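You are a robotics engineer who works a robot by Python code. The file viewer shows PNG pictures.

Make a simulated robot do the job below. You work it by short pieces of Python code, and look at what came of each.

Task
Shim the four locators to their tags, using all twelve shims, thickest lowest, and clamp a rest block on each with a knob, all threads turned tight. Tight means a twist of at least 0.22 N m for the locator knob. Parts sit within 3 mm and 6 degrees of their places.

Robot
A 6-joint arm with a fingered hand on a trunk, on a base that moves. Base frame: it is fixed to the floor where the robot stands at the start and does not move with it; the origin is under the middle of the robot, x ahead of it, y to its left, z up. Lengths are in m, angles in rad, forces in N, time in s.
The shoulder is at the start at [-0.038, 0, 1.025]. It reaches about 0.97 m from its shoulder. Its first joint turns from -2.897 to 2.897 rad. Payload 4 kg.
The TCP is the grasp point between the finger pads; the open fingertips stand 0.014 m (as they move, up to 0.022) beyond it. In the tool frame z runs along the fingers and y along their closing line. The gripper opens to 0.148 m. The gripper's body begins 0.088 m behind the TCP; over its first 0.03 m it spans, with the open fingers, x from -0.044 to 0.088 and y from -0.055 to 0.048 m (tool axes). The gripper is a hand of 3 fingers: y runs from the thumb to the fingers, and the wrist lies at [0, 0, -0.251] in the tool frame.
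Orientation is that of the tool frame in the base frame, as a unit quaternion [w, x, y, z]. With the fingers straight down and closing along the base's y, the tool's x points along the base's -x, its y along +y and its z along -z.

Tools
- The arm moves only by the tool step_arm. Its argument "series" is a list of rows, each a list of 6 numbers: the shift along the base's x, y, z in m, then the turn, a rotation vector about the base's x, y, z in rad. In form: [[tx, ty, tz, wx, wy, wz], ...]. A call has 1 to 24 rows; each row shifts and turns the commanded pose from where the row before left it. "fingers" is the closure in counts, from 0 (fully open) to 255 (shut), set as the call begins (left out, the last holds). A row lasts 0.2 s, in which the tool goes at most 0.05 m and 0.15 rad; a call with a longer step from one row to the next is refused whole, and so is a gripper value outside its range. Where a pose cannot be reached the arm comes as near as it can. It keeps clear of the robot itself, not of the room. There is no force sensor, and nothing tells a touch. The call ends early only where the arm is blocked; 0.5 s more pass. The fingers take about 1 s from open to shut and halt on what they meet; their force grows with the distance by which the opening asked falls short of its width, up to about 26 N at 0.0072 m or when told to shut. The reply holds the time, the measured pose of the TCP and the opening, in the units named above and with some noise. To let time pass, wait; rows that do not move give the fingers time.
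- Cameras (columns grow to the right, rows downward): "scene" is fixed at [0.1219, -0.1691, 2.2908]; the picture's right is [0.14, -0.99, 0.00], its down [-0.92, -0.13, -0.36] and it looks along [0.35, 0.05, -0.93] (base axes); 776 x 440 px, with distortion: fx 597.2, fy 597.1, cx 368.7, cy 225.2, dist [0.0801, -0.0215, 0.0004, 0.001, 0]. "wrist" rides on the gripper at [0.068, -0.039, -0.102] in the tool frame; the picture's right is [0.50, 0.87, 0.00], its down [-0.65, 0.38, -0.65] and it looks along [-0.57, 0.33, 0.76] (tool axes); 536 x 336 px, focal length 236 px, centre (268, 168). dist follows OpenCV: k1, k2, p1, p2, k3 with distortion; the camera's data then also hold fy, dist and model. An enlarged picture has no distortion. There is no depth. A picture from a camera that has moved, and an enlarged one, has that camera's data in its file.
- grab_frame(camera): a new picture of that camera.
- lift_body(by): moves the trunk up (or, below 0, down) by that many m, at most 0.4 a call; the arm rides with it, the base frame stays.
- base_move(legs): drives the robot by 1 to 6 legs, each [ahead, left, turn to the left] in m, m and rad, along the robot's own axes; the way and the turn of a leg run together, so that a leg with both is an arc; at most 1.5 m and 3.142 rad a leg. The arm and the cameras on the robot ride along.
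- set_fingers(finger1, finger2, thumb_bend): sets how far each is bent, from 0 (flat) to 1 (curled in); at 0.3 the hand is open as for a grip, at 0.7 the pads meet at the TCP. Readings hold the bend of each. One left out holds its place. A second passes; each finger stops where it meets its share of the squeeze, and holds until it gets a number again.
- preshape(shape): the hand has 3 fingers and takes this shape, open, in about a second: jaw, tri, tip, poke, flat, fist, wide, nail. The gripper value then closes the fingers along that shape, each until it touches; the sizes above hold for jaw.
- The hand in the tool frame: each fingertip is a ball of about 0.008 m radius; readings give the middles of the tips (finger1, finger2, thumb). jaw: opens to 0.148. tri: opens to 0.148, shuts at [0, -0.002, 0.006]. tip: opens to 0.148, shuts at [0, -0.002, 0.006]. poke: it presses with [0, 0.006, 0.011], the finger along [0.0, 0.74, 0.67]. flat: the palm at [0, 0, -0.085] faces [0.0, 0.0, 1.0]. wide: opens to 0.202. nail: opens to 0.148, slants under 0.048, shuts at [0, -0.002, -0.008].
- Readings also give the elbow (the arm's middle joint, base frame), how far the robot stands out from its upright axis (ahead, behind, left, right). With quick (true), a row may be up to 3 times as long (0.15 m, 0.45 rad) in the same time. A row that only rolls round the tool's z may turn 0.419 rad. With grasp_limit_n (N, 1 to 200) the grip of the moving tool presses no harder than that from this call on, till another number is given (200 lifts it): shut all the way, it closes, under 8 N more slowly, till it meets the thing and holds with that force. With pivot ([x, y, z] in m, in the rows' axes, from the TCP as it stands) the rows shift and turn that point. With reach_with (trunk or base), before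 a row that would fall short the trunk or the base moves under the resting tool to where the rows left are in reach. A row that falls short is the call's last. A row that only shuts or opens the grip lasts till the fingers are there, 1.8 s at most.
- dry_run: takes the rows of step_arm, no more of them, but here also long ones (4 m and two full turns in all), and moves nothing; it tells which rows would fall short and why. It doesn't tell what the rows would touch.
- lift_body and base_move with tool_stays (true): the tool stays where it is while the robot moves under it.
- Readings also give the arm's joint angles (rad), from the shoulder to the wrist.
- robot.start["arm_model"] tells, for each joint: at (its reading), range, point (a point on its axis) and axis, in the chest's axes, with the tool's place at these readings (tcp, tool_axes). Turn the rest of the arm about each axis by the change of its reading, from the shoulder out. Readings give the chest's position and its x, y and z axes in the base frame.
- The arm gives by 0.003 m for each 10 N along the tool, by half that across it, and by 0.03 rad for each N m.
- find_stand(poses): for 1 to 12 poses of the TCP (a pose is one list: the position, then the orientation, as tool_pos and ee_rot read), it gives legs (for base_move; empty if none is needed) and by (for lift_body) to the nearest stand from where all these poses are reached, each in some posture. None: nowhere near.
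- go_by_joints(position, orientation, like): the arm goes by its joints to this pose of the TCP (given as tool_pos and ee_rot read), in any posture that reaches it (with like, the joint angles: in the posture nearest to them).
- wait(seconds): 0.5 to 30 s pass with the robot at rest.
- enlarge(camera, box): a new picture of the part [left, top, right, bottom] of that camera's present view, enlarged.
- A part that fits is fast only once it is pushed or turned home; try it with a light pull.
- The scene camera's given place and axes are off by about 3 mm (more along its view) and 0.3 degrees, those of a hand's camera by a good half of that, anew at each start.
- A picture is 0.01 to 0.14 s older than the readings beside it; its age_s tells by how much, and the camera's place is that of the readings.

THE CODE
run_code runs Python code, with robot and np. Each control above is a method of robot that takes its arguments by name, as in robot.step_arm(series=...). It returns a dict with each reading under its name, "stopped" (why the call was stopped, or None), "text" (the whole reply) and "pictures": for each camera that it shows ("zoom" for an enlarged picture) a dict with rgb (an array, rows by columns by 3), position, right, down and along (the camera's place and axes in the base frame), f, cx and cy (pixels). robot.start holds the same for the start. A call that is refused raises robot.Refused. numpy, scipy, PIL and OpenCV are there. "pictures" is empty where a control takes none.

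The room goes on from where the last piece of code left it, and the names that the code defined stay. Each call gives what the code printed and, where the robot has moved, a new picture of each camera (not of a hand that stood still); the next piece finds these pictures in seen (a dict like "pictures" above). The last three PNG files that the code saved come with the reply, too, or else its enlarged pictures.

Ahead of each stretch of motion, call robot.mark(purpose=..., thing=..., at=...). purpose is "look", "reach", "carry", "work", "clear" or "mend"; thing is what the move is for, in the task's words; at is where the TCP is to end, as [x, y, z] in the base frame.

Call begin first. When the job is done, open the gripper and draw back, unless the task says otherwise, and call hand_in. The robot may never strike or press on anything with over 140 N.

Request:
begin()

```text
The code runs in /workdir/runs/start0.
time_s: 0.0
tool_pos: [0.3512, 0.2402, 1.1692]
ee_rot: [0.0, 0.001, 1.0, 0.0]
gripper_width: 0.1481
shape: jaw
bend: [0.3, 0.3, 0.3]
fingertips: [[0.0701, 0.0411, 0.0058], [-0.0707, 0.0413, 0.0059], [0.0002, -0.0827, 0.0059]]
joint angles: [-0.661, 0.044, 0.0, 1.382, -0.115, 1.566, -0.918]
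elbow: [0.0731, 0.0316, 1.3831]
trunk travel left (down, up): [-0.175, 0.142]
robot x, y, heading: [-0.002, 0.0001, 0.001]
stands out: [0.434, 0.313, 0.358, 0.26]
chest position: [-0.0682, -0.0006, 1.0303]
chest axes: [[0.9823, 0.0, -0.1875], [0.0, 1.0, 0.0], [0.1875, 0.0, 0.9823]]
at 0 s; pictures: scene, wrist
```

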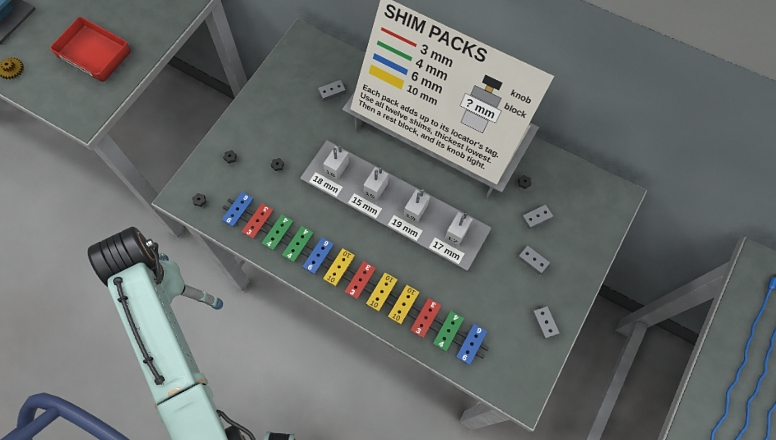

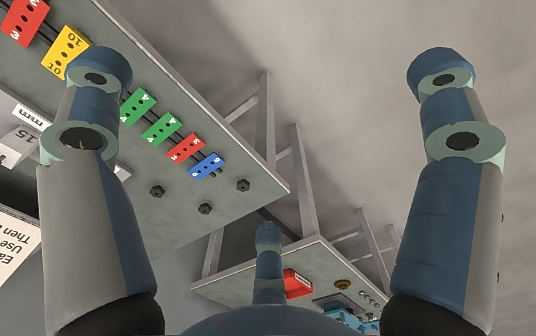

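```python
import json
print({k:v for k,v in robot.start.items() if k not in('pictures',)})
for k,v in robot.start['pictures'].items(): print(k,{a:b for a,b in v.items() if a!='rgb'})
from PIL import Image
def Z(box,name,cam='scene'):
    r=robot.enlarge(camera=cam,box=box)
    p=r['pictures']['zoom']
    Image.fromarray(p['rgb']).save(name+'.png')
    return p
z1=Z([290,120,420,220],'z1'); print({a:b for a,b in z1.items() if a!='rgb'}, z1['rgb'].shape)
z2=Z([380,170,510,280],'z2')
z3=Z([340,0,570,200],'z3')
```

```text
{'stopped': None, 'text': 'time_s: 0.0\ntool_pos: [0.3512, 0.2402, 1.1692]\nee_rot: [0.0, 0.001, 1.0, 0.0]\ngripper_width: 0.1481\nshape: jaw\nbend: [0.3, 0.3, 0.3]\nfingertips: [[0.0701, 0.0411, 0.0058], [-0.0707, 0.0413, 0.0059], [0.0002, -0.0827, 0.0059]]\njoint angles: [-0.661, 0.044, 0.0, 1.382, -0.115, 1.566, -0.918]\nelbow: [0.0731, 0.0316, 1.3831]\ntrunk travel left (down, up): [-0.175, 0.142]\nrobot x, y, heading: [-0.002, 0.0001, 0.001]\nstands out: [0.434, 0.313, 0.358, 0.26]\nchest position: [-0.0682, -0.0006, 1.0303]\nchest axes: [[0.9823, 0.0, -0.1875], [0.0, 1.0, 0.0], [0.1875, 0.0, 0.9823]]', 'time_s': 0.0, 'tool_pos': [0.3512, 0.2402, 1.1692], 'ee_rot': [0.0, 0.001, 1.0, 0.0], 'gripper_width': 0.1481, 'shape': 'jaw', 'bend': [0.3, 0.3, 0.3], 'fingertips': [[0.0701, 0.0411, 0.0058], [-0.0707, 0.0413, 0.0059], [0.0002, -0.0827, 0.0059]], 'joint angles': [-0.661, 0.044, 0.0, 1.382, -0.115, 1.566, -0.918], 'elbow': [0.0731, 0.0316, 1.3831], 'trunk travel left (down, up)': [-0.175, 0.142], 'robot x, y, heading': [-0.002, 0.0001, 0.001], 'stands out': [0.434, 0.313, 0.358, 0.26], 'chest position': [-0.0682, -0.0006, 1.0303], 'chest axes': [[0.9823, 0.0, -0.1875], [0.0, 1.0, 0.0], [0.1875, 0.0, 0.9823]], 'arm_model': {'at': [-0.66078, 0.04328, 0.0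, 1.3823, -0.11572, 1.56591, -0.91822], 'range': [[-2.86234, 2.86234], [-1.46608, 2.05949], [0.0, 0.0], [0.03491, 2.56563], [-2.86234, 2.86234], [-2.00713, 2.00713], [-3.00197, 3.00197]], 'point': [[0.03, 0.0, -0.1675], [0.03, 0.0, 0.0], [0.0338, 0.003, 0.1122], [0.0728, 0.0332, 0.3724], [0.1548, 0.097, 0.426], [0.3384, 0.2397, 0.4601], [0.3516, 0.2397, 0.3913]], 'axis': [[0.0, 0.0, -1.0], [-0.6137, 0.7896, 0.0], [0.0, 0.0, 0.0], [-0.6137, 0.7896, 0.0], [0.7812, 0.6072, 0.1448], [-0.5964, 0.7945, -0.1142], [0.1882, 0.0001, -0.9821]], 'slides': [False, False, False, False, False, False, False], 'tcp': [0.3856, 0.2397, 0.2139], 'tool_axes': [[-0.9821, 0.0001, -0.1882], [0.0001, 1.0, 0.0001], [0.1882, 0.0001, -0.9821]]}}
scene {'position': array([ 0.1219, -0.1691,  2.2908]), 'right': array([ 0.1395, -0.9902,  0.    ]), 'down': array([-0.9248, -0.1303, -0.3575]), 'along': array([ 0.354 ,  0.0499, -0.9339]), 'f': 597.2, 'cx': 368.7, 'cy': 225.2, 'fy': 597.1, 'dist': array([ 0.0801, -0.0215,  0.0004,  0.001 ,  0.    ]), 'model': 'radial', 'age_s': 0.016}
wrist {'position': array([0.2833, 0.2004, 1.2709]), 'right': array([-5.009e-01,  8.655e-01, -5.000e-04]), 'down': array([0.6547, 0.3794, 0.6538]), 'along': array([ 0.566 ,  0.3271, -0.7567]), 'f': 235.7, 'cx': 268.0, 'cy': 168.0, 'age_s': 0.028}
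{'position': array([ 0.1219, -0.1691,  2.2908]), 'right': array([ 0.1395, -0.9902,  0.    ]), 'down': array([-0.9248, -0.1303, -0.3575]), 'along': array([ 0.354 ,  0.0499, -0.9339]), 'f': 2646.9, 'cx': 448.5, 'cy': 465.3, 'age_s': 0.016} (443, 776, 3)
at 0 s; pictures: z1.png, z2.png, z3.png
```

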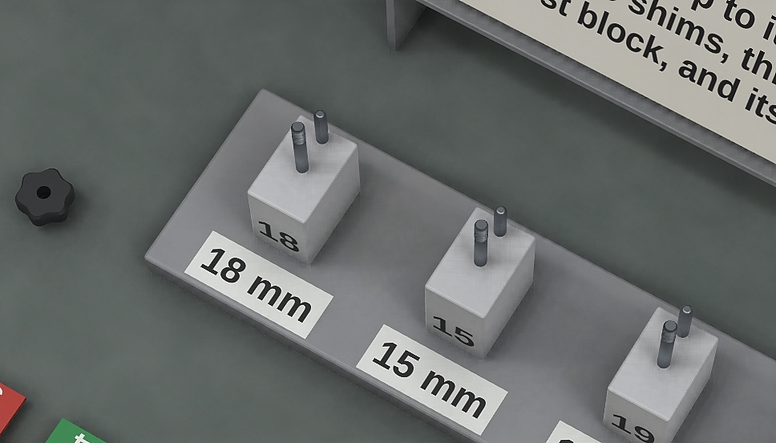

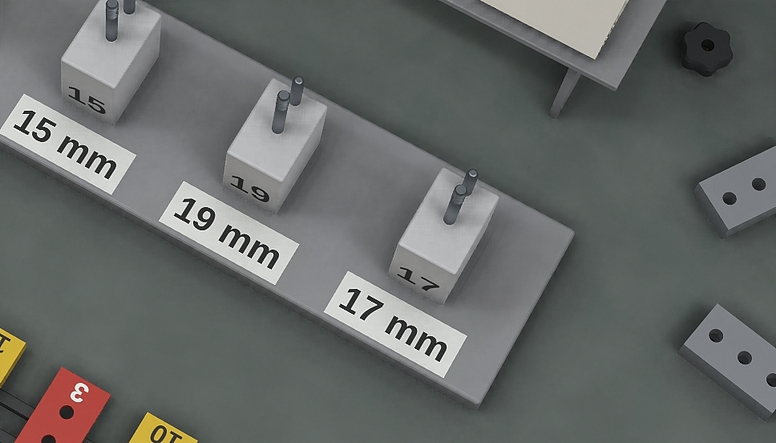

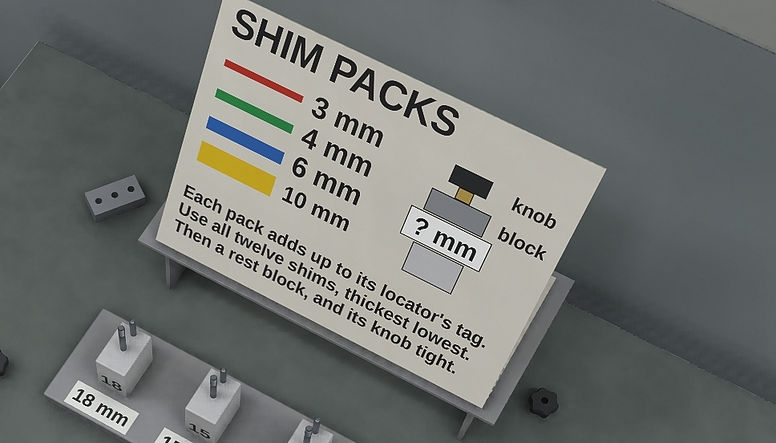

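```python
z4=Z([210,180,340,280],'z4')
z5=Z([300,230,430,330],'z5')
z6=Z([390,280,520,380],'z6')
```

```text
at 0 s; pictures: z4.png, z5.png, z6.png
```

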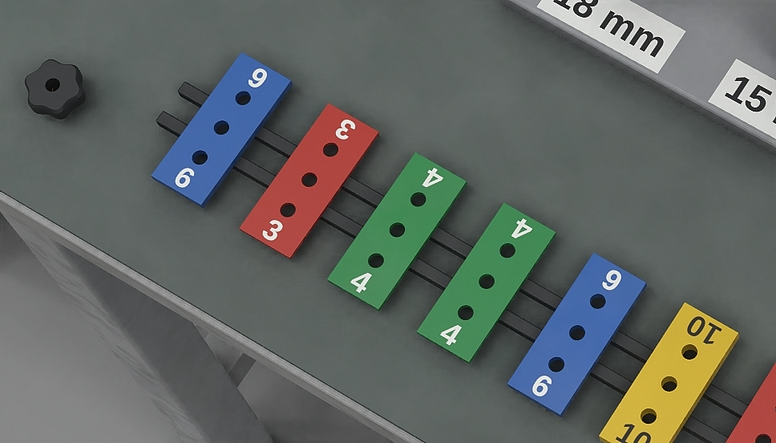

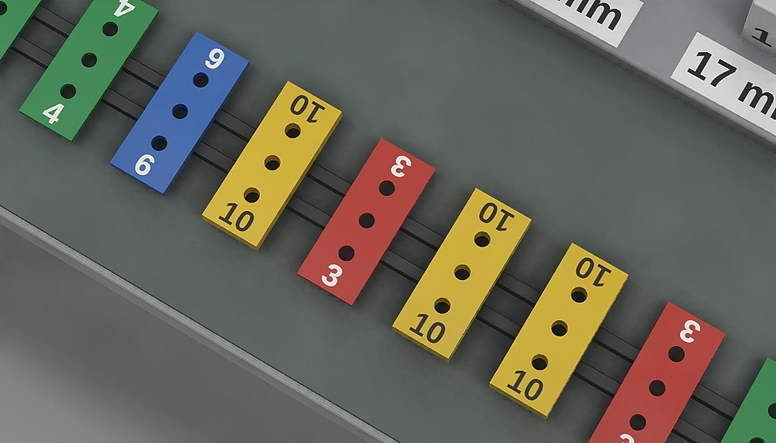

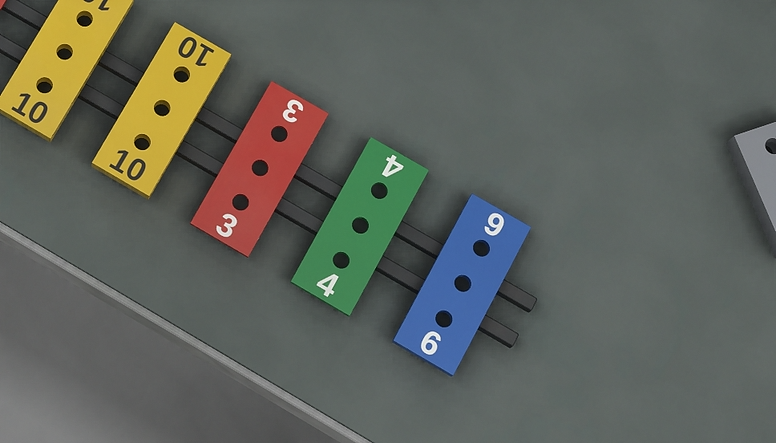

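```python
z7=Z([175,135,305,215],'z7')
z8=Z([480,165,610,280],'z8')
z9=Z([480,270,610,350],'z9')
```

```text
at 0 s; pictures: z7.png, z8.png, z9.png
```

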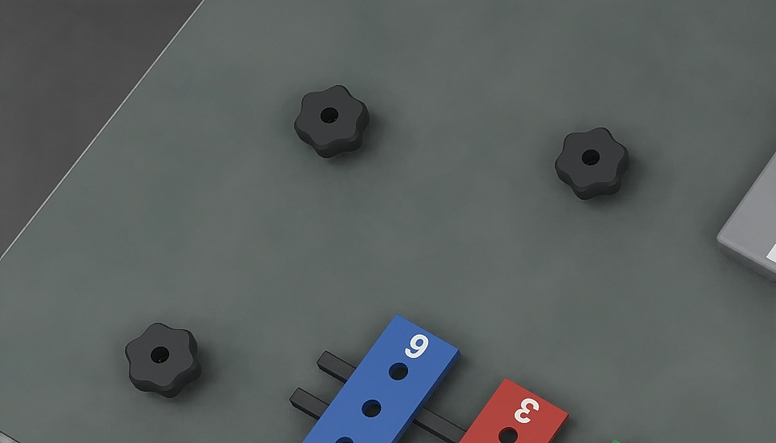

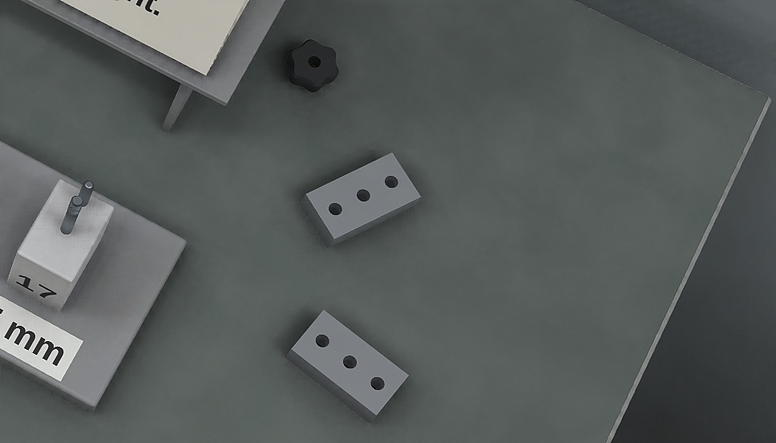

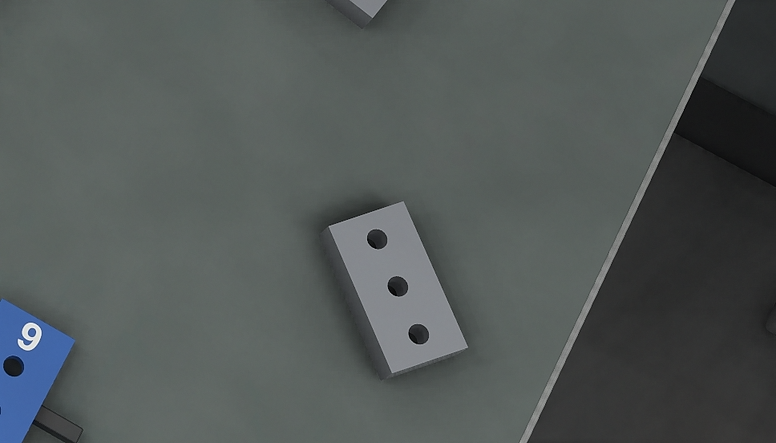

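```python
w1=Z([110,80,270,225],'w1','wrist'); print({a:b for a,b in w1.items() if a!='rgb'}, w1['rgb'].shape)
w2=Z([0,0,130,90],'w2','wrist')
w3=Z([0,90,130,200],'w3','wrist')
```

```text
{'position': array([0.2833, 0.2004, 1.2709]), 'right': array([-5.009e-01,  8.655e-01, -5.000e-04]), 'down': array([0.6547, 0.3794, 0.6538]), 'along': array([ 0.566 ,  0.3271, -0.7567]), 'f': 546.3, 'cx': 448.7, 'cy': 203.9, 'age_s': 0.028} (336, 536, 3)
at 0 s; pictures: w1.png, w2.png, w3.png
```

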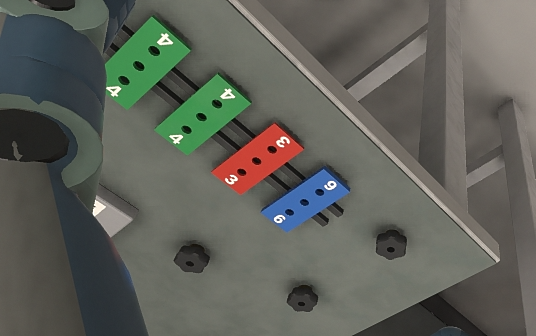

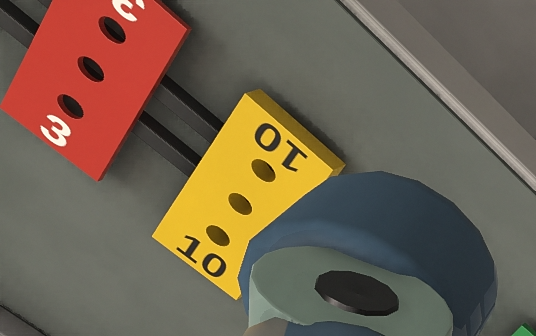

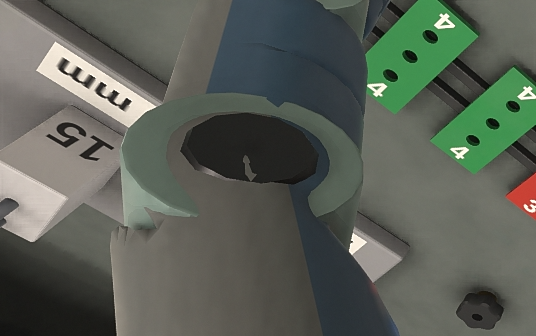

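```python
import cv2
from scipy.spatial.transform import Rotation as Rot
np.set_printoptions(precision=4,suppress=True,linewidth=160)
def ray(p,u,v):
    d=np.array(p['right'])*(u-p['cx'])/p['f']+np.array(p['down'])*(v-p['cy'])/p['f']+np.array(p['along'])
    return np.array(p['position']),d/np.linalg.norm(d)
def tri(*rs):
    A=np.zeros((3,3));b=np.zeros(3)
    for o,d in rs:
        M=np.eye(3)-np.outer(d,d);A+=M;b+=M@o
    x=np.linalg.solve(A,b)
    return x,[round(float(np.linalg.norm((np.eye(3)-np.outer(d,d))@(x-o))),4) for o,d in rs]
def onz(p,u,v,z):
    o,d=ray(p,u,v);return o+d*(z-o[2])/d[2]
def proj(p,X):
    X=np.array(X)-np.array(p['position']);z=X@np.array(p['along'])
    return np.stack([p['cx']+p['f']*(X@np.array(p['right']))/z,p['cy']+p['f']*(X@np.array(p['down']))/z],-1)
pairs=[(z4,(221.5,128),w1,(304.5,202)),(z4,(309.5,180),w1,(257,161)),(z4,(397.5,230),w1,(201.5,117)),(z4,(486.5,281.5),w1,(139,65.5)),
(z5,(272,163),w2,(240,204)),(z5,(367,220.5),w2,(91,69)),(z7,(159.5,355),w1,(391,247)),(z7,(329,116),w1,(302,301)),(z7,(591,158),w1,(190,261))]
for a,ua,b,ub in pairs: print(tri(ray(a,*ua),ray(b,*ub)))
```

```text
(array([0.6642, 0.2525, 0.8547]), [0.0013, 0.0013])
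(array([0.6409, 0.1957, 0.8509]), [0.0017, 0.0017])
(array([0.6175, 0.1384, 0.8514]), [0.0016, 0.0016])
(array([0.5938, 0.0813, 0.8506]), [0.0014, 0.0014])
(array([ 0.5462, -0.0334,  0.8568]), [0.0016, 0.0016])
(array([ 0.5226, -0.0911,  0.8489]), [0.0015, 0.0015])
(array([0.6748, 0.3551, 0.8591]), [0.0004, 0.0004])
(array([0.8101, 0.3046, 0.8577]), [0.0004, 0.0004])
(array([0.8054, 0.1741, 0.8584]), [0.0005, 0.0005])
at 0 s; pictures: none, as the robot has not moved
```

```python
def ZC(u,v,name,w=129,cam='scene',up=1):
    W,H=(776,440) if cam=='scene' else (536,336)
    h=w*H/W
    box=[u-w/2,v-h/2,u+w/2,v+h/2]
    box=[int(round(b)) for b in box]
    if box[0]<0: box[2]-=box[0];box[0]=0
    if box[1]<0: box[3]-=box[1];box[1]=0
    if box[2]>W: box[0]-=box[2]-W;box[2]=W
    if box[3]>H: box[1]-=box[3]-H;box[3]=H
    p=robot.enlarge(camera=cam,box=box)['pictures']['zoom']
    if name:
        im=Image.fromarray(p['rgb'])
        if up!=1: im=im.resize((im.width*up,im.height*up),Image.BICUBIC)
        im.save(name+'.png')
    return p
a1=ZC(337,160,'a1',w=70); a2=ZC(459,226,'a2',w=70); a3=ZC(332,90,'a3',w=70)
for a in (a1,a2,a3): print(a['f'],a['cx'],a['cy'],a['rgb'].shape)
```

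```text
6611.7 738.9 942.1 (443, 776, 3)
6611.7 -608.6 212.1 (443, 776, 3)
6641.0 795.1 1718.5 (443, 776, 3)
at 0 s; pictures: a1.png, a2.png, a3.png
```

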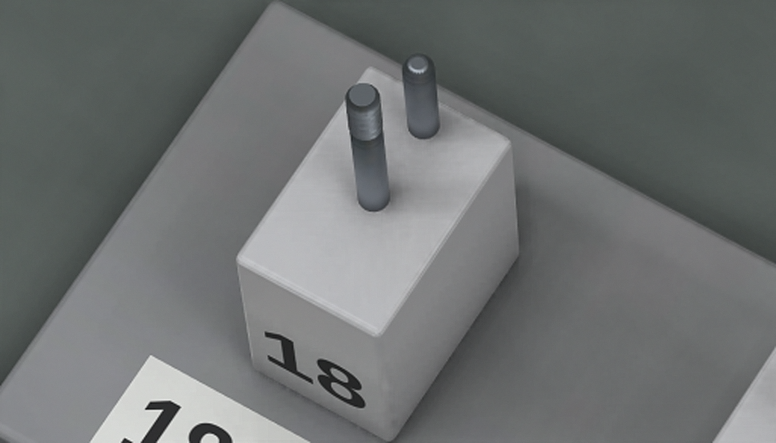

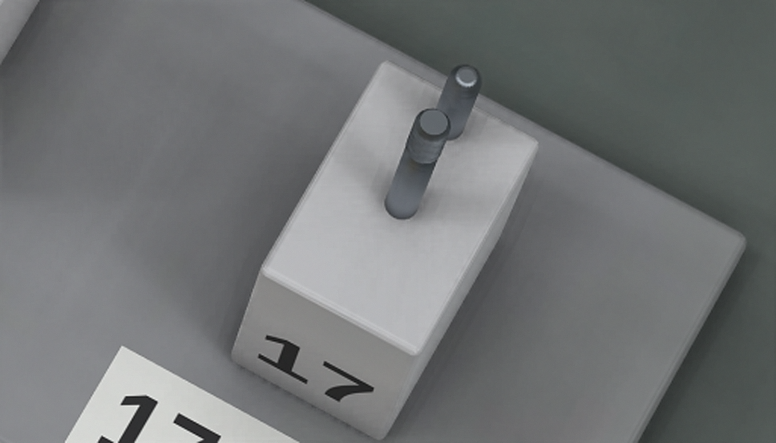

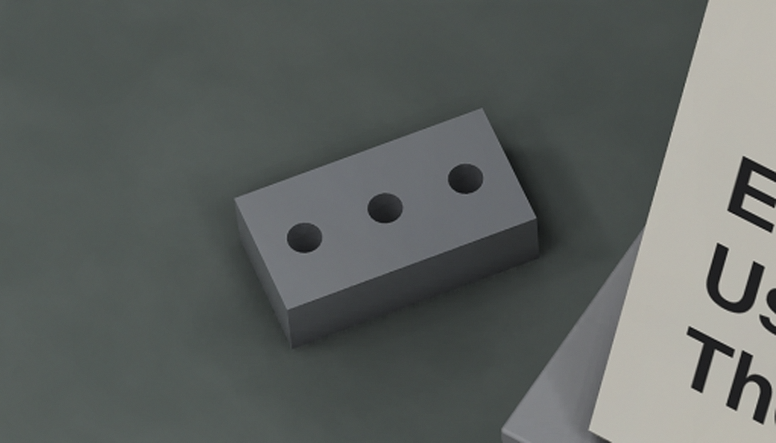

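```python
def height(p,bot,top,zb):
    B=onz(p,*bot,zb); o,d=ray(p,*top)
    t=((B-o)[:2]@d[:2])/(d[:2]@d[:2]); T=o+t*d
    return B,T[2]-zb,np.linalg.norm((T-B)[:2])
z0=0.84
print('block',height(a3,(292,348),(288,309),z0),height(a3,(538,256),(536,217),z0))
c=[onz(a3,*q,z0+0.02) for q in [(234,198),(483,108),(536,217),(288,309)]]
print([np.linalg.norm(c[i]-c[i-1]) for i in range(4)])
h=[onz(a3,*q,z0+0.02) for q in [(304.5,238),(385,208),(465.5,178.5)]];print(h,np.linalg.norm(h[0]-h[2])/2)
print('loc',height(a1,(390,442),(380,337),z0+0.012),height(a1,(253,369),(237,260),z0+0.012),height(a1,(519,257),(512,141),z0+0.012))
zt=0.84+0.012+0.06
c=[onz(a1,*q,zt) for q in [(237,260),(368,66),(512,141),(380,337)]]
print(c,[np.linalg.norm(c[i]-c[i-1]) for i in range(4)])
print('stud',height(a1,(374,197),(363,95),zt),'dowel',height(a1,(424,125),(419,63),zt))
print('stud',height(a2,(401,204),(433,122),zt),'dowel',height(a2,(447,126),(465,76),zt))
print('plate',height(z1,(148,270),(145,258),z0),height(z2,(477,408),(480,402),z0))
# shim
c=[onz(z4,*q,0.851) for q in [(151,178),(243,52),(293,80),(203,206)]]
print(c,[np.linalg.norm(c[i]-c[i-1]) for i in range(4)])
print('table corners',[onz(robot.start['pictures']['scene'],*q,z0) for q in [(152,205),(533,430),(646,189),(297,20)]])
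```

```text
block (array([1.0231, 0.087 , 0.84  ]), np.float64(0.01777159500417913), np.float64(0.0002531962364824021)) (array([1.0588, 0.0293, 0.84  ]), np.float64(0.01750705493656224), np.float64(0.00012754081255617118))
[np.float64(0.035801144098425774), np.float64(0.06803639172229692), np.float64(0.0353546955768072), np.float64(0.06755804887086447)]
[array([1.0429, 0.0857, 0.86  ]), array([1.0545, 0.067 , 0.86  ]), array([1.066 , 0.0482, 0.86  ])] 0.021991947954184257
loc (array([0.7828, 0.0086, 0.852 ]), np.float64(0.056761189352878216), np.float64(0.0004815563804632857)) (array([0.7974, 0.0444, 0.852 ]), np.float64(0.05780413165070952), np.float64(0.0002453093969188385)) (array([ 0.8361, -0.0146,  0.852 ]), np.float64(0.059772367823062056), np.float64(0.00021889878844523383))
[array([0.7964, 0.0438, 0.912 ]), array([0.8509, 0.0218, 0.912 ]), array([ 0.836 , -0.0148,  0.912 ]), array([0.7814, 0.0077, 0.912 ])] [np.float64(0.03905833462244902), np.float64(0.05877496786207149), np.float64(0.03945051938603505), np.float64(0.05906651301419989)]
stud (array([0.817 , 0.0149, 0.912 ]), np.float64(0.049868213668827543), np.float64(8.227269762852175e-05)) dowel (array([0.8373, 0.0063, 0.912 ]), np.float64(0.030134795413307547), np.float64(0.00019102825170326697))
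stud (array([ 0.6779, -0.3185,  0.912 ]), np.float64(0.04936358415091213), np.float64(0.0001197883723213757)) dowel (array([ 0.6981, -0.3271,  0.912 ]), np.float64(0.02935945227796921), np.float64(0.00043789471246276227))
plate (array([0.7716, 0.1058, 0.84  ]), np.float64(0.016834675967614232), np.float64(8.983326216265349e-06)) (array([ 0.5825, -0.3544,  0.84  ]), np.float64(0.01290173166583608), np.float64(0.00012195775419326685))
[array([0.6283, 0.2863, 0.851 ]), array([0.7148, 0.2503, 0.851 ]), array([0.7012, 0.217 , 0.851 ]), array([0.6154, 0.2523, 0.851 ])] [np.float64(0.03635930183588241), np.float64(0.0937690590654874), np.float64(0.035995142074269376), np.float64(0.09279892040788557)]
table corners [array([0.6486, 0.4819, 0.84  ]), array([ 0.2252, -0.536 ,  0.84  ]), array([ 0.8771, -0.8084,  0.84  ]), array([1.2936, 0.2129, 0.84  ])]
at 0 s; pictures: none, as the robot has not moved
```

```python
f1=ZC(190,290,'f1',w=100); f2=ZC(268,260,'f2',w=150,cam='wrist',up=2); r1=ZC(476,346,'r1',w=70)
```

```text
at 0 s; pictures: f1.png, f2.png, r1.png
```

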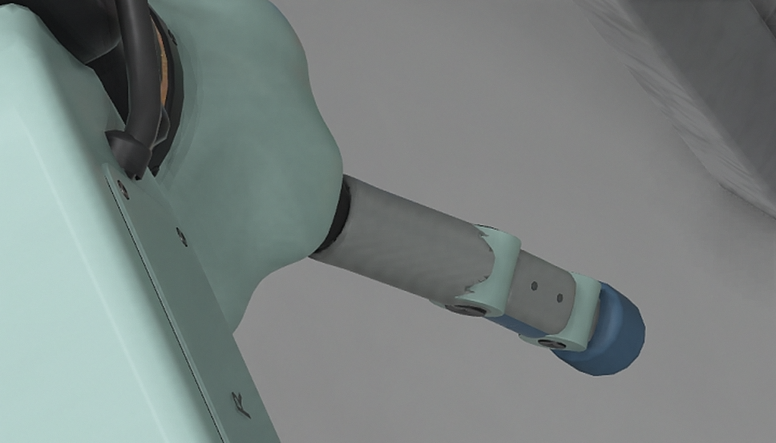

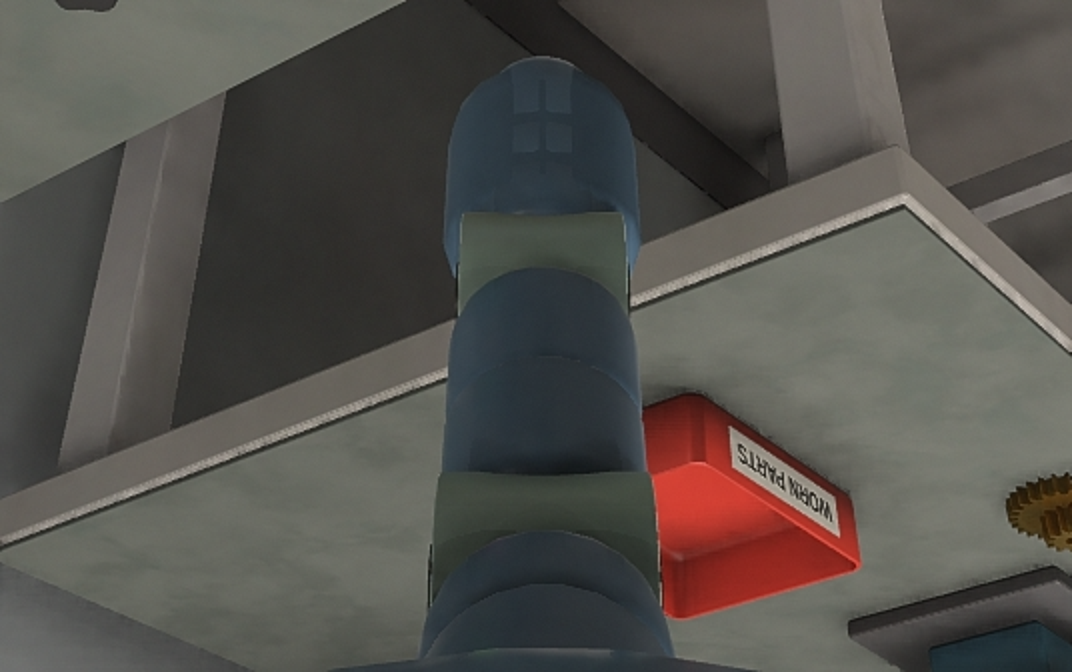

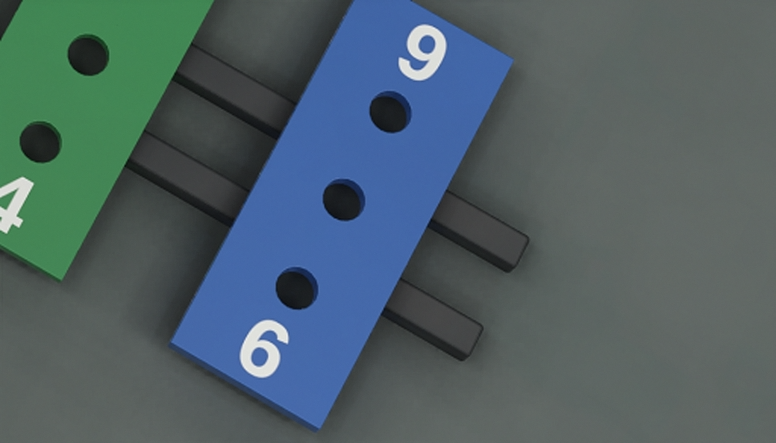

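```python
def darkblobs(p,thr,amin,amax):
    g=p['rgb'].max(axis=2)
    n,lab,st,cen=cv2.connectedComponentsWithStats((g<thr).astype(np.uint8))
    return [(cen[i],st[i]) for i in range(1,n) if amin<st[i,4]<amax and 0.6<st[i,2]/st[i,3]<1.6 and st[i,4]>0.6*st[i,2]*st[i,3]]
shim_px=[(237,209),(257,220),(277,232),(298,243),(319,255),(340,267),(361,279),(382,291),(404,304),(426,317),(449,330),(472,343)]
shim_t=[6,3,4,4,6,10,3,10,10,3,4,6]
def colmask(rgb,t):
    r,g,b=[rgb[...,i].astype(float) for i in range(3)]
    if t==6: return (b-r>45)&(b-g>25)
    if t==3: return (r-g>45)&(r-b>45)
    if t==4: return (g-r>30)&(g-b>22)
    if t==10: return (r-b>55)&(g-b>45)
ZR=0.846
shim_scene=[]
for (u,v),t in zip(shim_px,shim_t):
    p=ZC(u,v,None,w=100)
    m=colmask(p['rgb'],t).astype(np.uint8)
    n,lab,st,cen=cv2.connectedComponentsWithStats(m)
    i=min([i for i in range(1,n) if st[i,4]>5000],key=lambda i:np.hypot(cen[i][0]-388,cen[i][1]-221))
    cs,_=cv2.findContours((lab==i).astype(np.uint8),cv2.RETR_EXTERNAL,cv2.CHAIN_APPROX_NONE)
    pts=np.array([onz(p,a+.5,b+.5,ZR+t/2000)[:2] for a,b in cs[0][:,0]])
    (cx,cy),(w,h),ang=cv2.minAreaRect((pts*1000).astype(np.float32))
    if w<h: w,h=h,w;ang+=90
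    ang=(ang+90)%180-90
    shim_scene.append([cx/1000,cy/1000,ang]); print(t,round(cx,1),round(cy,1),round(w,1),round(h,1),round(ang,2))
shim_scene=np.array(shim_scene)
d=shim_scene[0,:2]-shim_scene[-1,:2];print(np.linalg.norm(d)/11,np.degrees(np.arctan2(d[1],d[0]))-90)
k1=ZC(229,157,'k1',w=50);k4=ZC(524,182,'k4',w=70); sg=ZC(445,105,'sg',w=380)
```

```text
6 665.4 252.3 93.0 37.9 -22.69
3 641.3 194.9 92.5 36.7 -22.75
4 617.4 137.7 92.8 37.1 -22.75
4 593.3 80.4 92.9 36.8 -22.7
6 569.6 23.2 93.1 37.0 -22.72
10 545.5 -34.1 94.3 37.9 -22.71
3 521.3 -91.5 92.7 36.4 -22.68
10 497.7 -148.8 94.1 37.1 -22.64
10 473.8 -206.0 94.0 36.7 -22.7
3 449.4 -263.4 92.6 36.2 -22.7
4 425.5 -320.9 92.9 36.3 -22.68
6 401.6 -378.3 93.1 36.4 -22.67
0.0621370727125996 -22.701232655038652
at 0 s; pictures: k1.png, k4.png, sg.png
```

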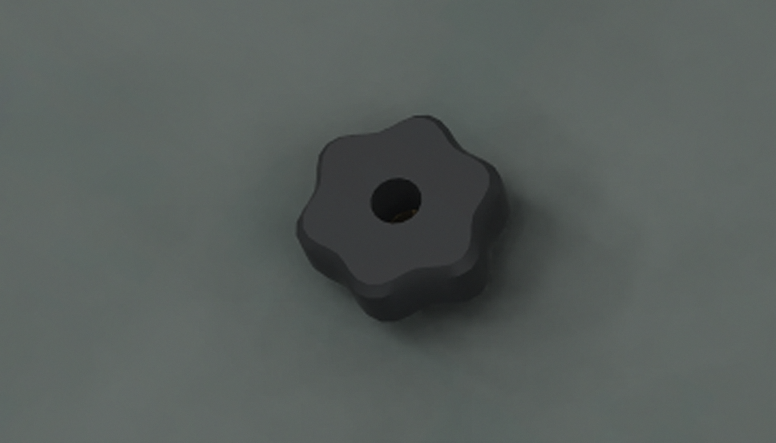

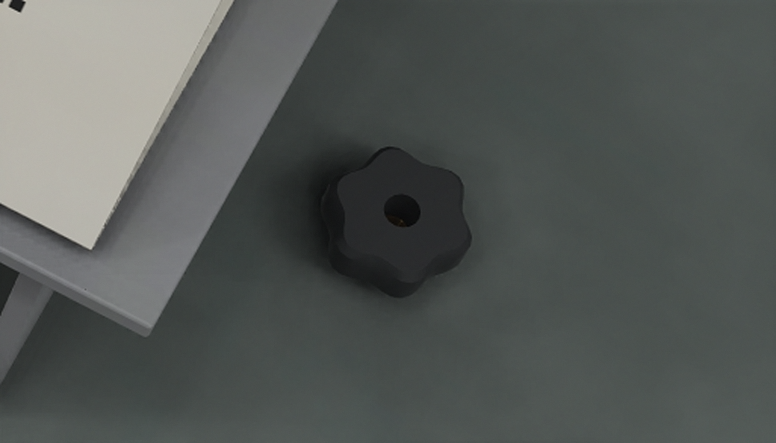

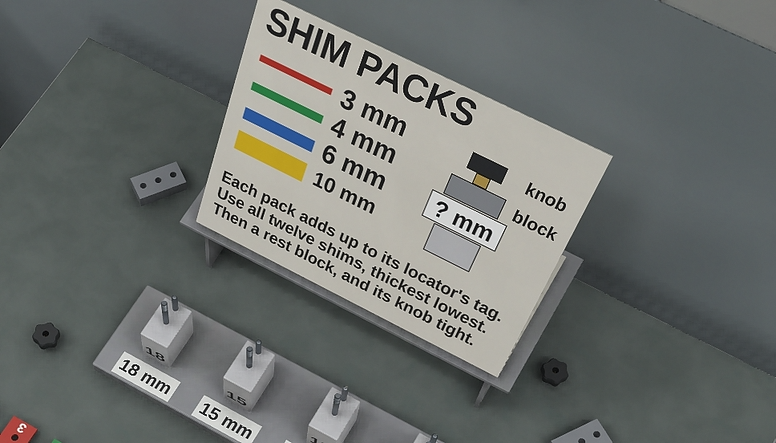

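```python
TH=np.radians(-22.7)
ev=np.array([np.cos(TH),np.sin(TH),0]); ew=np.array([-np.sin(TH),np.cos(TH),0]); ez=np.array([0,0,1.])
def B(X): X=np.array(X);return np.array([X@ev,X@ew,X[2]])
def W(v,w,z): return ev*v+ew*w+ez*z
z0=0.841
print('leg L',height(sg,(208,265),(205,235),z0))
print('leg R',height(z2,(554,117),(571,70),z0))
for nm,q in dict(legL=(208,265),legR=(477,404)).items(): print(nm,B(onz(sg,*q,z0)))
for zz in (0.91,0.93):
  print(zz,[B(onz(sg,*q,zz)) for q in [(180,222),(512,392),(583,259)]],[B(onz(sg,*q,zz)) for q in [(197,221),(500,377)]])
for zz in (1.1,1.15,1.2): print(zz,B(onz(sg,612,156,zz)))
print('table',[B(onz(p,*q,z0)) for p,q in [(z8,(769,98)),(sg,(89,39)),(z4,(0,191)),(z6,(374,442))]])
knobs=[onz(z7,159.5,355,0.86),onz(z7,329,116,0.86),onz(z7,591,158,0.86),onz(k4,402,211,0.86)]
print('knobs',[B(k) for k in knobs])
blk=[]
for p,qs in [(a3,[(304.5,238),(385,208),(465.5,178.5)]),(z8,[(335,209),(363.5,196),(391,182.5)]),(z8,[(322,341),(349.5,362),(377.5,383.5)]),(z9,[(377,239),(398,286.5),(418.5,334)])]:
    h=[B(onz(p,*q,z0+0.018)) for q in qs]; d=h[2]-h[0]; a=np.degrees(np.arctan2(d[1],d[0])); blk.append((h[1],(a+90)%180-90)); print(blk[-1],np.linalg.norm(d))
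print('shims',[B([*s[:2],0])[:2] for s in shim_scene[[0,-1]]])
print('loc',B([0.817,0.0149,0.912]),B([0.6779,-0.3185,0.912]))
def Rtool(yaw):  # yaw (base frame) of the tool's y axis measured from +y
    return Rot.from_rotvec([0,0,yaw])*Rot.from_quat([0,1,0,0])
def quat(R): q=R.as_quat();return [q[3],q[0],q[1],q[2]]
def pose(X,yaw): return [*map(float,X),*map(float,quat(Rtool(yaw)))]
allp=[pose(k,TH) for k in knobs]+[pose(W(*b[0]),TH) for b in blk]+[pose([0.817,0.0149,0.99],TH),pose([0.6779,-0.3185,0.99],TH),pose([.665,.252,.855],TH),pose([.40,-.378,.855],TH)]
r=robot.find_stand(poses=allp);print(r['text'])
r=robot.find_stand(poses=allp[8:]);print(r['text'])
```

```text
leg L (array([ 0.9441, -0.0176,  0.841 ]), np.float64(0.0762382249172171), np.float64(0.0023267548787234554))
leg R (array([ 0.7878, -0.3881,  0.841 ]), np.float64(0.07163697659164403), np.float64(0.002611542332476469))
legL [0.8778 0.3481 0.841 ]
legR [ 0.8801 -0.053   0.841 ]
0.91 [array([0.8803, 0.3903, 0.91  ]), array([ 0.8829, -0.0853,  0.91  ]), array([ 1.0968, -0.0811,  0.91  ])] [array([0.8928, 0.3721, 0.91  ]), array([ 0.8936, -0.0637,  0.91  ])]
0.93 [array([0.8701, 0.383 , 0.93  ]), array([ 0.8727, -0.0856,  0.93  ]), array([ 1.0835, -0.0815,  0.93  ])] [array([0.8824, 0.3652, 0.93  ]), array([ 0.8832, -0.0643,  0.93  ])]
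1.1 [ 1.1095 -0.0565  1.1   ]
1.15 [ 1.0704 -0.0587  1.15  ]
1.2 [ 1.0313 -0.0609  1.2   ]
table [array([ 1.1102, -0.3992,  0.841 ]), array([1.1089, 0.689 , 0.841 ]), array([0.4191, 0.5824, 0.841 ]), array([ 0.4196, -0.1925,  0.841 ])]
knobs [array([0.4854, 0.5872, 0.86  ]), array([0.6292, 0.592 , 0.86  ]), array([0.6752, 0.4703, 0.86  ]), array([ 0.9649, -0.1185,  0.86  ])]
(array([0.9475, 0.4692, 0.859 ]), np.float64(-35.643748779022395)) 0.044014636679900805
(array([ 0.8926, -0.1892,  0.859 ]), np.float64(-33.41216520288587)) 0.04372007579668217
(array([ 0.782 , -0.2307,  0.859 ]), np.float64(79.64722391524975)) 0.04408120113766026
(array([ 0.653 , -0.3219,  0.859 ]), np.float64(48.86169161206615)) 0.04401858878947221
shims [array([0.5165, 0.4895]), array([ 0.5165, -0.194 ])]
loc [0.748 0.329 0.912] [ 0.7483 -0.0322  0.912 ]
legs: [[0.525, 0.0, 0.0]]
by: -0.1
legs: [[0.3, 0.0, 0.0]]
by: 0.1
at 0 s; pictures: scene, wrist
```

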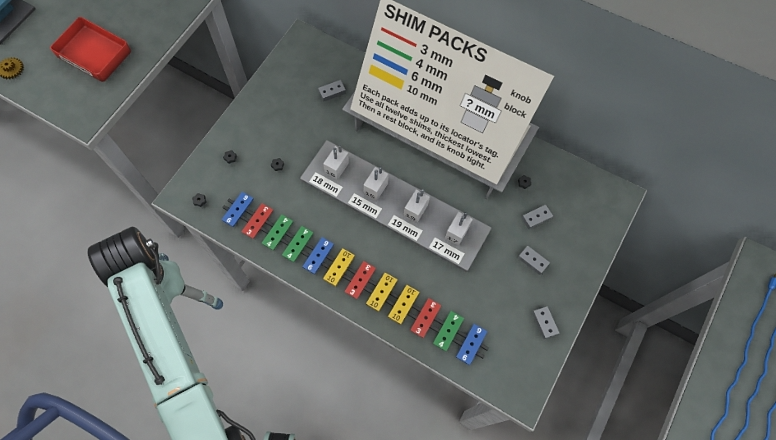

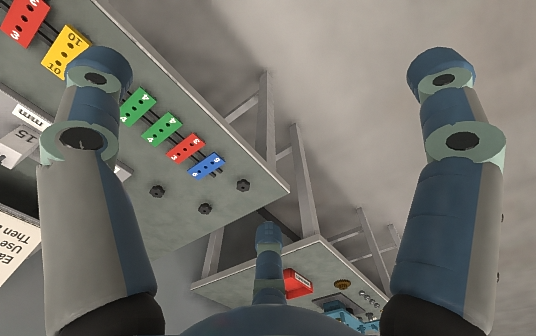

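```python
b1=Z([0,220,390,440],'b1'); b2=Z([380,300,630,440],'b2')
print(onz(b1,560,435,0.1),onz(b1,560,435,0.3))
wv=Z([180,50,420,200],'wv','wrist')
```

```text
[0.1439 0.13   0.1   ] [0.1419 0.1027 0.3   ]
at 0 s; pictures: b1.png, b2.png, wv.png
```

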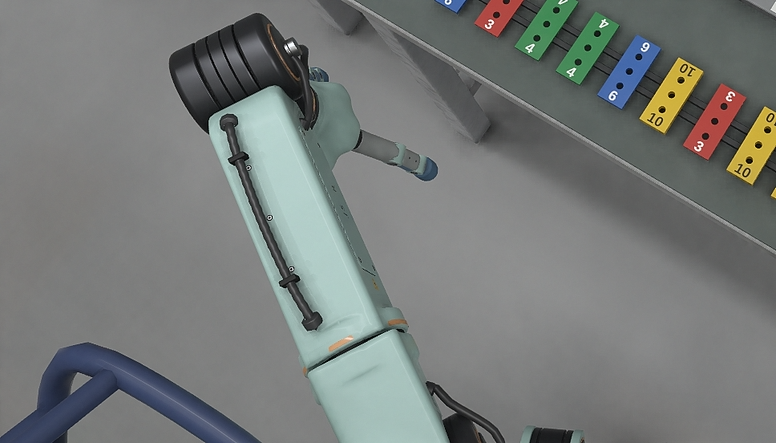

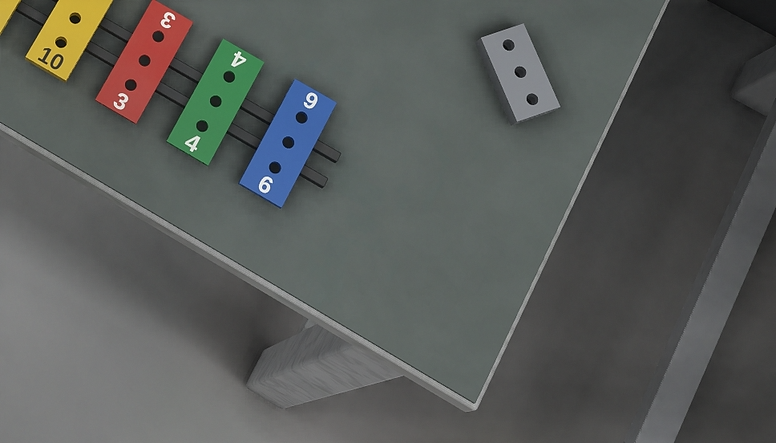

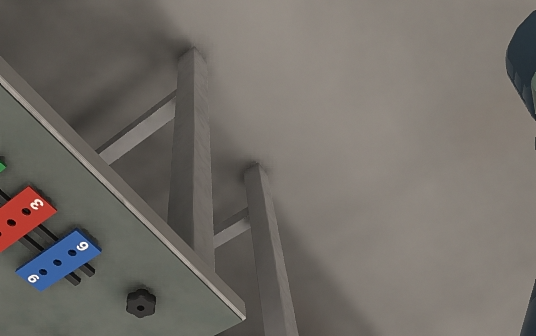

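```python
cur=np.array(robot.start['tool_pos'])
for x in (0.60,0.66,0.70,0.74,0.78,0.82,0.86):
    d=np.array([x,0,0.86])-cur
    r=robot.dry_run(series=[[*map(float,d),0,0,0]]);print(x,r['text'])
    print('   ',robot.find_stand(poses=[pose([x,0,0.86],0)])['text'].replace('\n',' '))
print(r.keys())
```

```text
0.6 every row is in reach
fingertips at the last pose, as now bent (base frame): [[0.529, 0.041, 0.853], [0.671, 0.041, 0.853], [0.6, -0.082, 0.853]]
    legs: [[0.075, 0.0, 0.0]] by: 0.0
0.66 every row is in reach
fingertips at the last pose, as now bent (base frame): [[0.589, 0.041, 0.853], [0.731, 0.041, 0.853], [0.66, -0.082, 0.853]]
    legs: [[0.15, 0.0, 0.0]] by: 0.0
0.7 would fall short: row 1 (row 1: the arm is stretched; short by 0.032 m and 0.0 rad; the last pose is in reach with the trunk moved by 0.1 m; with reach_with the robot looks for a place from which the rows are in reach)
fingertips at the last pose, as now bent (base frame): [[0.629, 0.041, 0.853], [0.771, 0.041, 0.853], [0.7, -0.082, 0.853]]
    legs: [[0.15, 0.0, 0.0]] by: 0.1
0.74 would fall short: row 1 (row 1: the arm is stretched; short by 0.097 m and 0.0 rad; no clear posture reaches the last pose from here; it does with the base 0.2 m ahead and 0.0 to the left; it does with the tool turned by [0.0, -0.524, 0.0] rad about the base axes; with reach_with the robot looks for a place from which the rows are in reach)
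fingertips at the last pose, as now bent (base frame): [[0.669, 0.041, 0.853], [0.811, 0.041, 0.853], [0.74, -0.082, 0.853]]
    legs: [[0.225, 0.0, 0.0]] by: 0.0
0.78 would fall short: row 1 (row 1: the arm is stretched; short by 0.158 m and 0.0 rad; no clear posture reaches the last pose from here; it does with the base 0.2 m ahead and 0.0 to the left; with reach_with the robot looks for a place from which the rows are in reach)
fingertips at the last pose, as now bent (base frame): [[0.709, 0.041, 0.853], [0.851, 0.041, 0.853], [0.78, -0.082, 0.853]]
    legs: [[0.225, 0.0, 0.0]] by: 0.1
0.82 would fall short: row 1 (row 1: the arm is stretched; short by 0.215 m and 0.0 rad; no clear posture reaches the last pose from here; it does with the base 0.2 m ahead and 0.0 to the left; with reach_with the robot looks for a place from which the rows are in reach)
fingertips at the last pose, as now bent (base frame): [[0.749, 0.041, 0.853], [0.891, 0.041, 0.853], [0.82, -0.082, 0.853]]
    legs: [[0.3, 0.0, 0.0]] by: 0.0
0.86 would fall short: row 1 (row 1: the arm is stretched; short by 0.268 m and 0.0 rad; no clear posture reaches the last pose from here; it does with the base 0.3 m ahead and 0.0 to the left; with reach_with the robot looks for a place from which the rows are in reach)
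fingertips at the last pose, as now bent (base frame): [[0.789, 0.041, 0.853], [0.931, 0.041, 0.853], [0.86, -0.082, 0.853]]
    legs: [[0.375, 0.0, 0.0]] by: 0.0
dict_keys(['stopped', 'text', 'would fall short', 'fingertips at the last pose, as now bent (base frame)', 'pictures'])
at 0 s; pictures: scene, wrist
```

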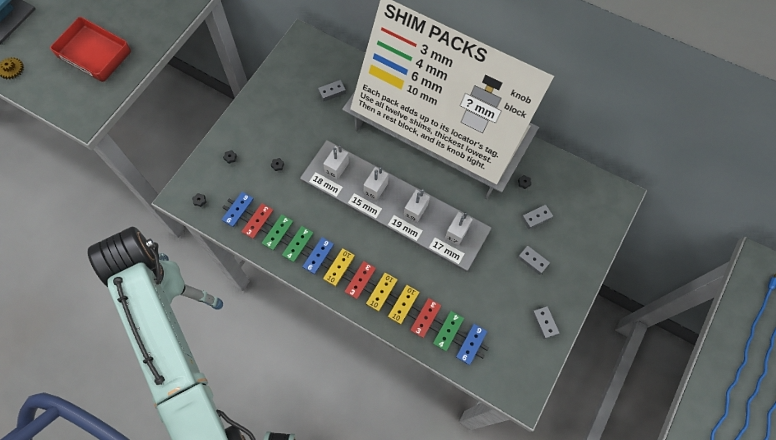

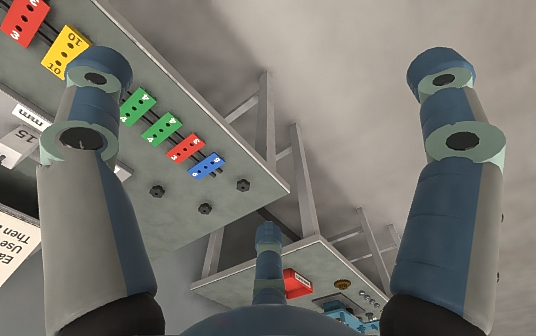

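```python
w0=robot.start['pictures']['wrist']
for z in (0.2,0.5,0.8,1.0,1.2,1.4):
    P=[onz(b1,*q,z) for q in [(88,355),(245,440),(50,440)]]
    print(z,[p[:2] for p in P],[proj(w0,p).round() for p in P])
wv=Z([380,0,536,336],'wv','wrist'); b3=Z([0,370,140,440],'b3'); b4=ZC(270,425,'b4',w=100)
```

```text
0.2 [array([0.157 , 0.9179]), array([0.064 , 0.6217]), array([0.0198, 0.9354])] [array([434.,  44.]), array([404., -28.]), array([469.,  13.])]
0.5 [array([0.1519, 0.7619]), array([0.0723, 0.5082]), array([0.0345, 0.7769])] [array([456.,  40.]), array([423., -51.]), array([501.,   1.])]
0.8 [array([0.1469, 0.606 ]), array([0.0806, 0.3947]), array([0.0491, 0.6184])] [array([508.,  29.]), array([ 476., -115.]), array([581., -30.])]
1.0 [array([0.1435, 0.502 ]), array([0.0862, 0.3191]), array([0.0589, 0.5128])] [array([616.,   6.]), array([ 627., -298.]), array([ 769., -101.])]
1.2 [array([0.1402, 0.398 ]), array([0.0917, 0.2434]), array([0.0686, 0.4071])] [array([1802., -243.]), array([-503., 1068.]), array([-289791.,  109991.])]
1.4 [array([0.1368, 0.294 ]), array([0.0972, 0.1678]), array([0.0784, 0.3015])] [array([ 25., 130.]), array([196., 223.]), array([ 20., 183.])]
at 0 s; pictures: wv.png, b3.png, b4.png
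```

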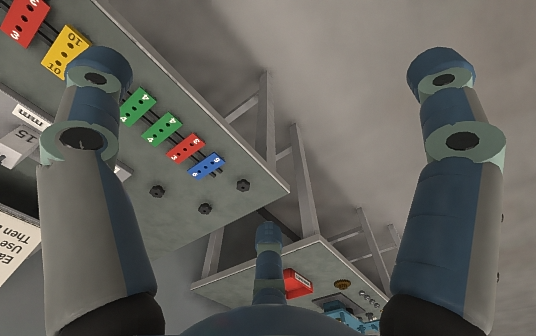

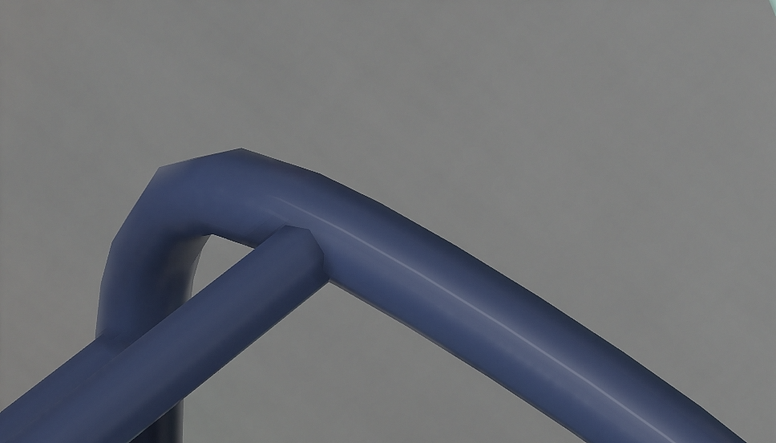

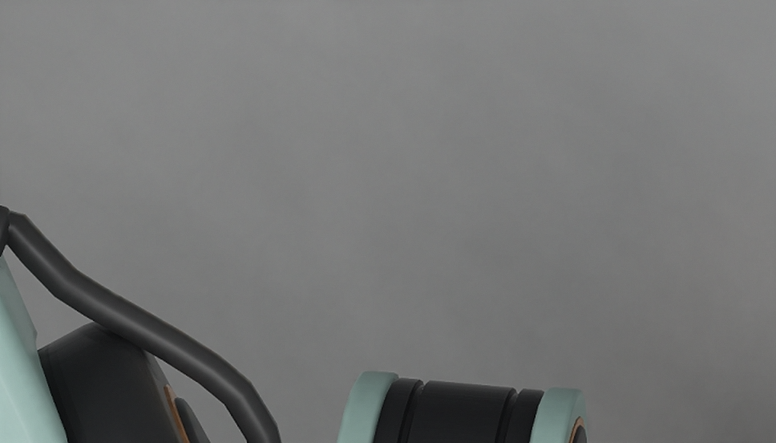

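```python
LAST=[robot.start]
def keep(r):
    if 'tool_pos' in r: LAST[0]=r
    return r
def leg_to(X,hd):
    x,y,h=LAST[0]['robot x, y, heading']
    d=np.array([X[0]-x,X[1]-y]); c,s=np.cos(h),np.sin(h)
    d=np.array([c*d[0]+s*d[1],-s*d[0]+c*d[1]]); t=hd-h
    if abs(t)>1e-4:
        M=np.array([[np.sin(t),-(1-np.cos(t))],[1-np.cos(t),np.sin(t)]])/t
        d=np.linalg.solve(M,d)
    return [float(d[0]),float(d[1]),float(t)]
S=W(0.22,0.12,0); leg=leg_to(S,TH); print(leg)
tp=S+Rot.from_rotvec([0,0,TH]).apply(robot.start['tool_pos'])
robot.mark(purpose='reach',thing='10 mm shim',at=[float(a) for a in tp])
r=keep(robot.base_move(legs=[leg])); print(r['text'])
```

```text
[0.24292528437500435, 0.07502388224637961, -0.3971897402027128]
time_s: 2.1
tool_pos: [0.6636, 0.1131, 1.1691]
ee_rot: [0.0, 0.196, 0.981, 0.0]
gripper_width: 0.1481
shape: jaw
bend: [0.3, 0.3, 0.3]
fingertips: [[0.0701, 0.0411, 0.0058], [-0.0707, 0.0413, 0.0059], [0.0002, -0.0827, 0.0059]]
joint angles: [-0.661, 0.044, 0.0, 1.382, -0.115, 1.566, -0.918]
elbow: [0.3263, 0.031, 1.3816]
trunk travel left (down, up): [-0.175, 0.142]
robot x, y, heading: [0.2448, 0.0266, -0.395]
stands out: [0.434, 0.313, 0.358, 0.26]
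chest position: [0.184, 0.0532, 1.0306]
chest axes: [[0.9069, -0.3772, -0.1879], [0.384, 0.9233, -0.0002], [0.1736, -0.072, 0.9822]]
at 2 s; pictures: scene, wrist
```

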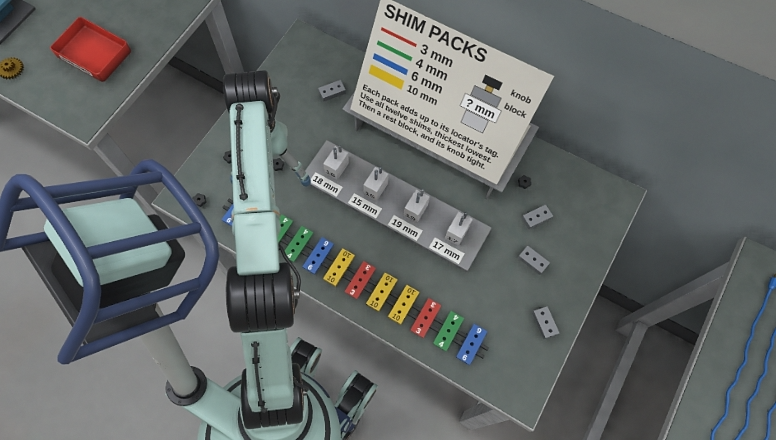

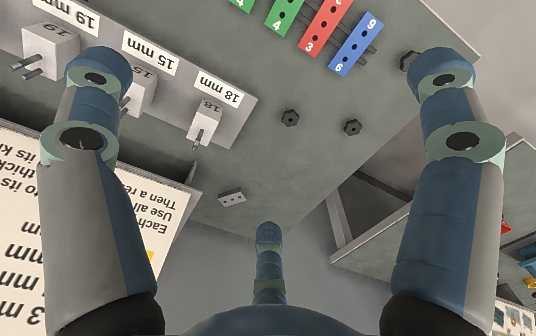

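```python
g=robot.grab_frame(camera='wrist');print(g.keys(),g['text'])
P=np.array([robot.grab_frame(camera='wrist')['pictures']['wrist']['position'] for i in range(5)]);print(P)
c1=ZC(204,125,'c1',w=90,cam='wrist',up=2);c2=ZC(42,52,'c2',w=90,cam='wrist',up=2);c3=ZC(320,120,'c3',w=100,cam='wrist',up=2)
```

```text
dict_keys(['stopped', 'text', 'taken', 'pictures']) taken
[[0.5855 0.1036 1.2705]
 [0.5855 0.1036 1.2705]
 [0.5855 0.1036 1.2705]
 [0.5855 0.1036 1.2705]
 [0.5855 0.1036 1.2705]]
at 2 s; pictures: c1.png, c2.png, c3.png
```

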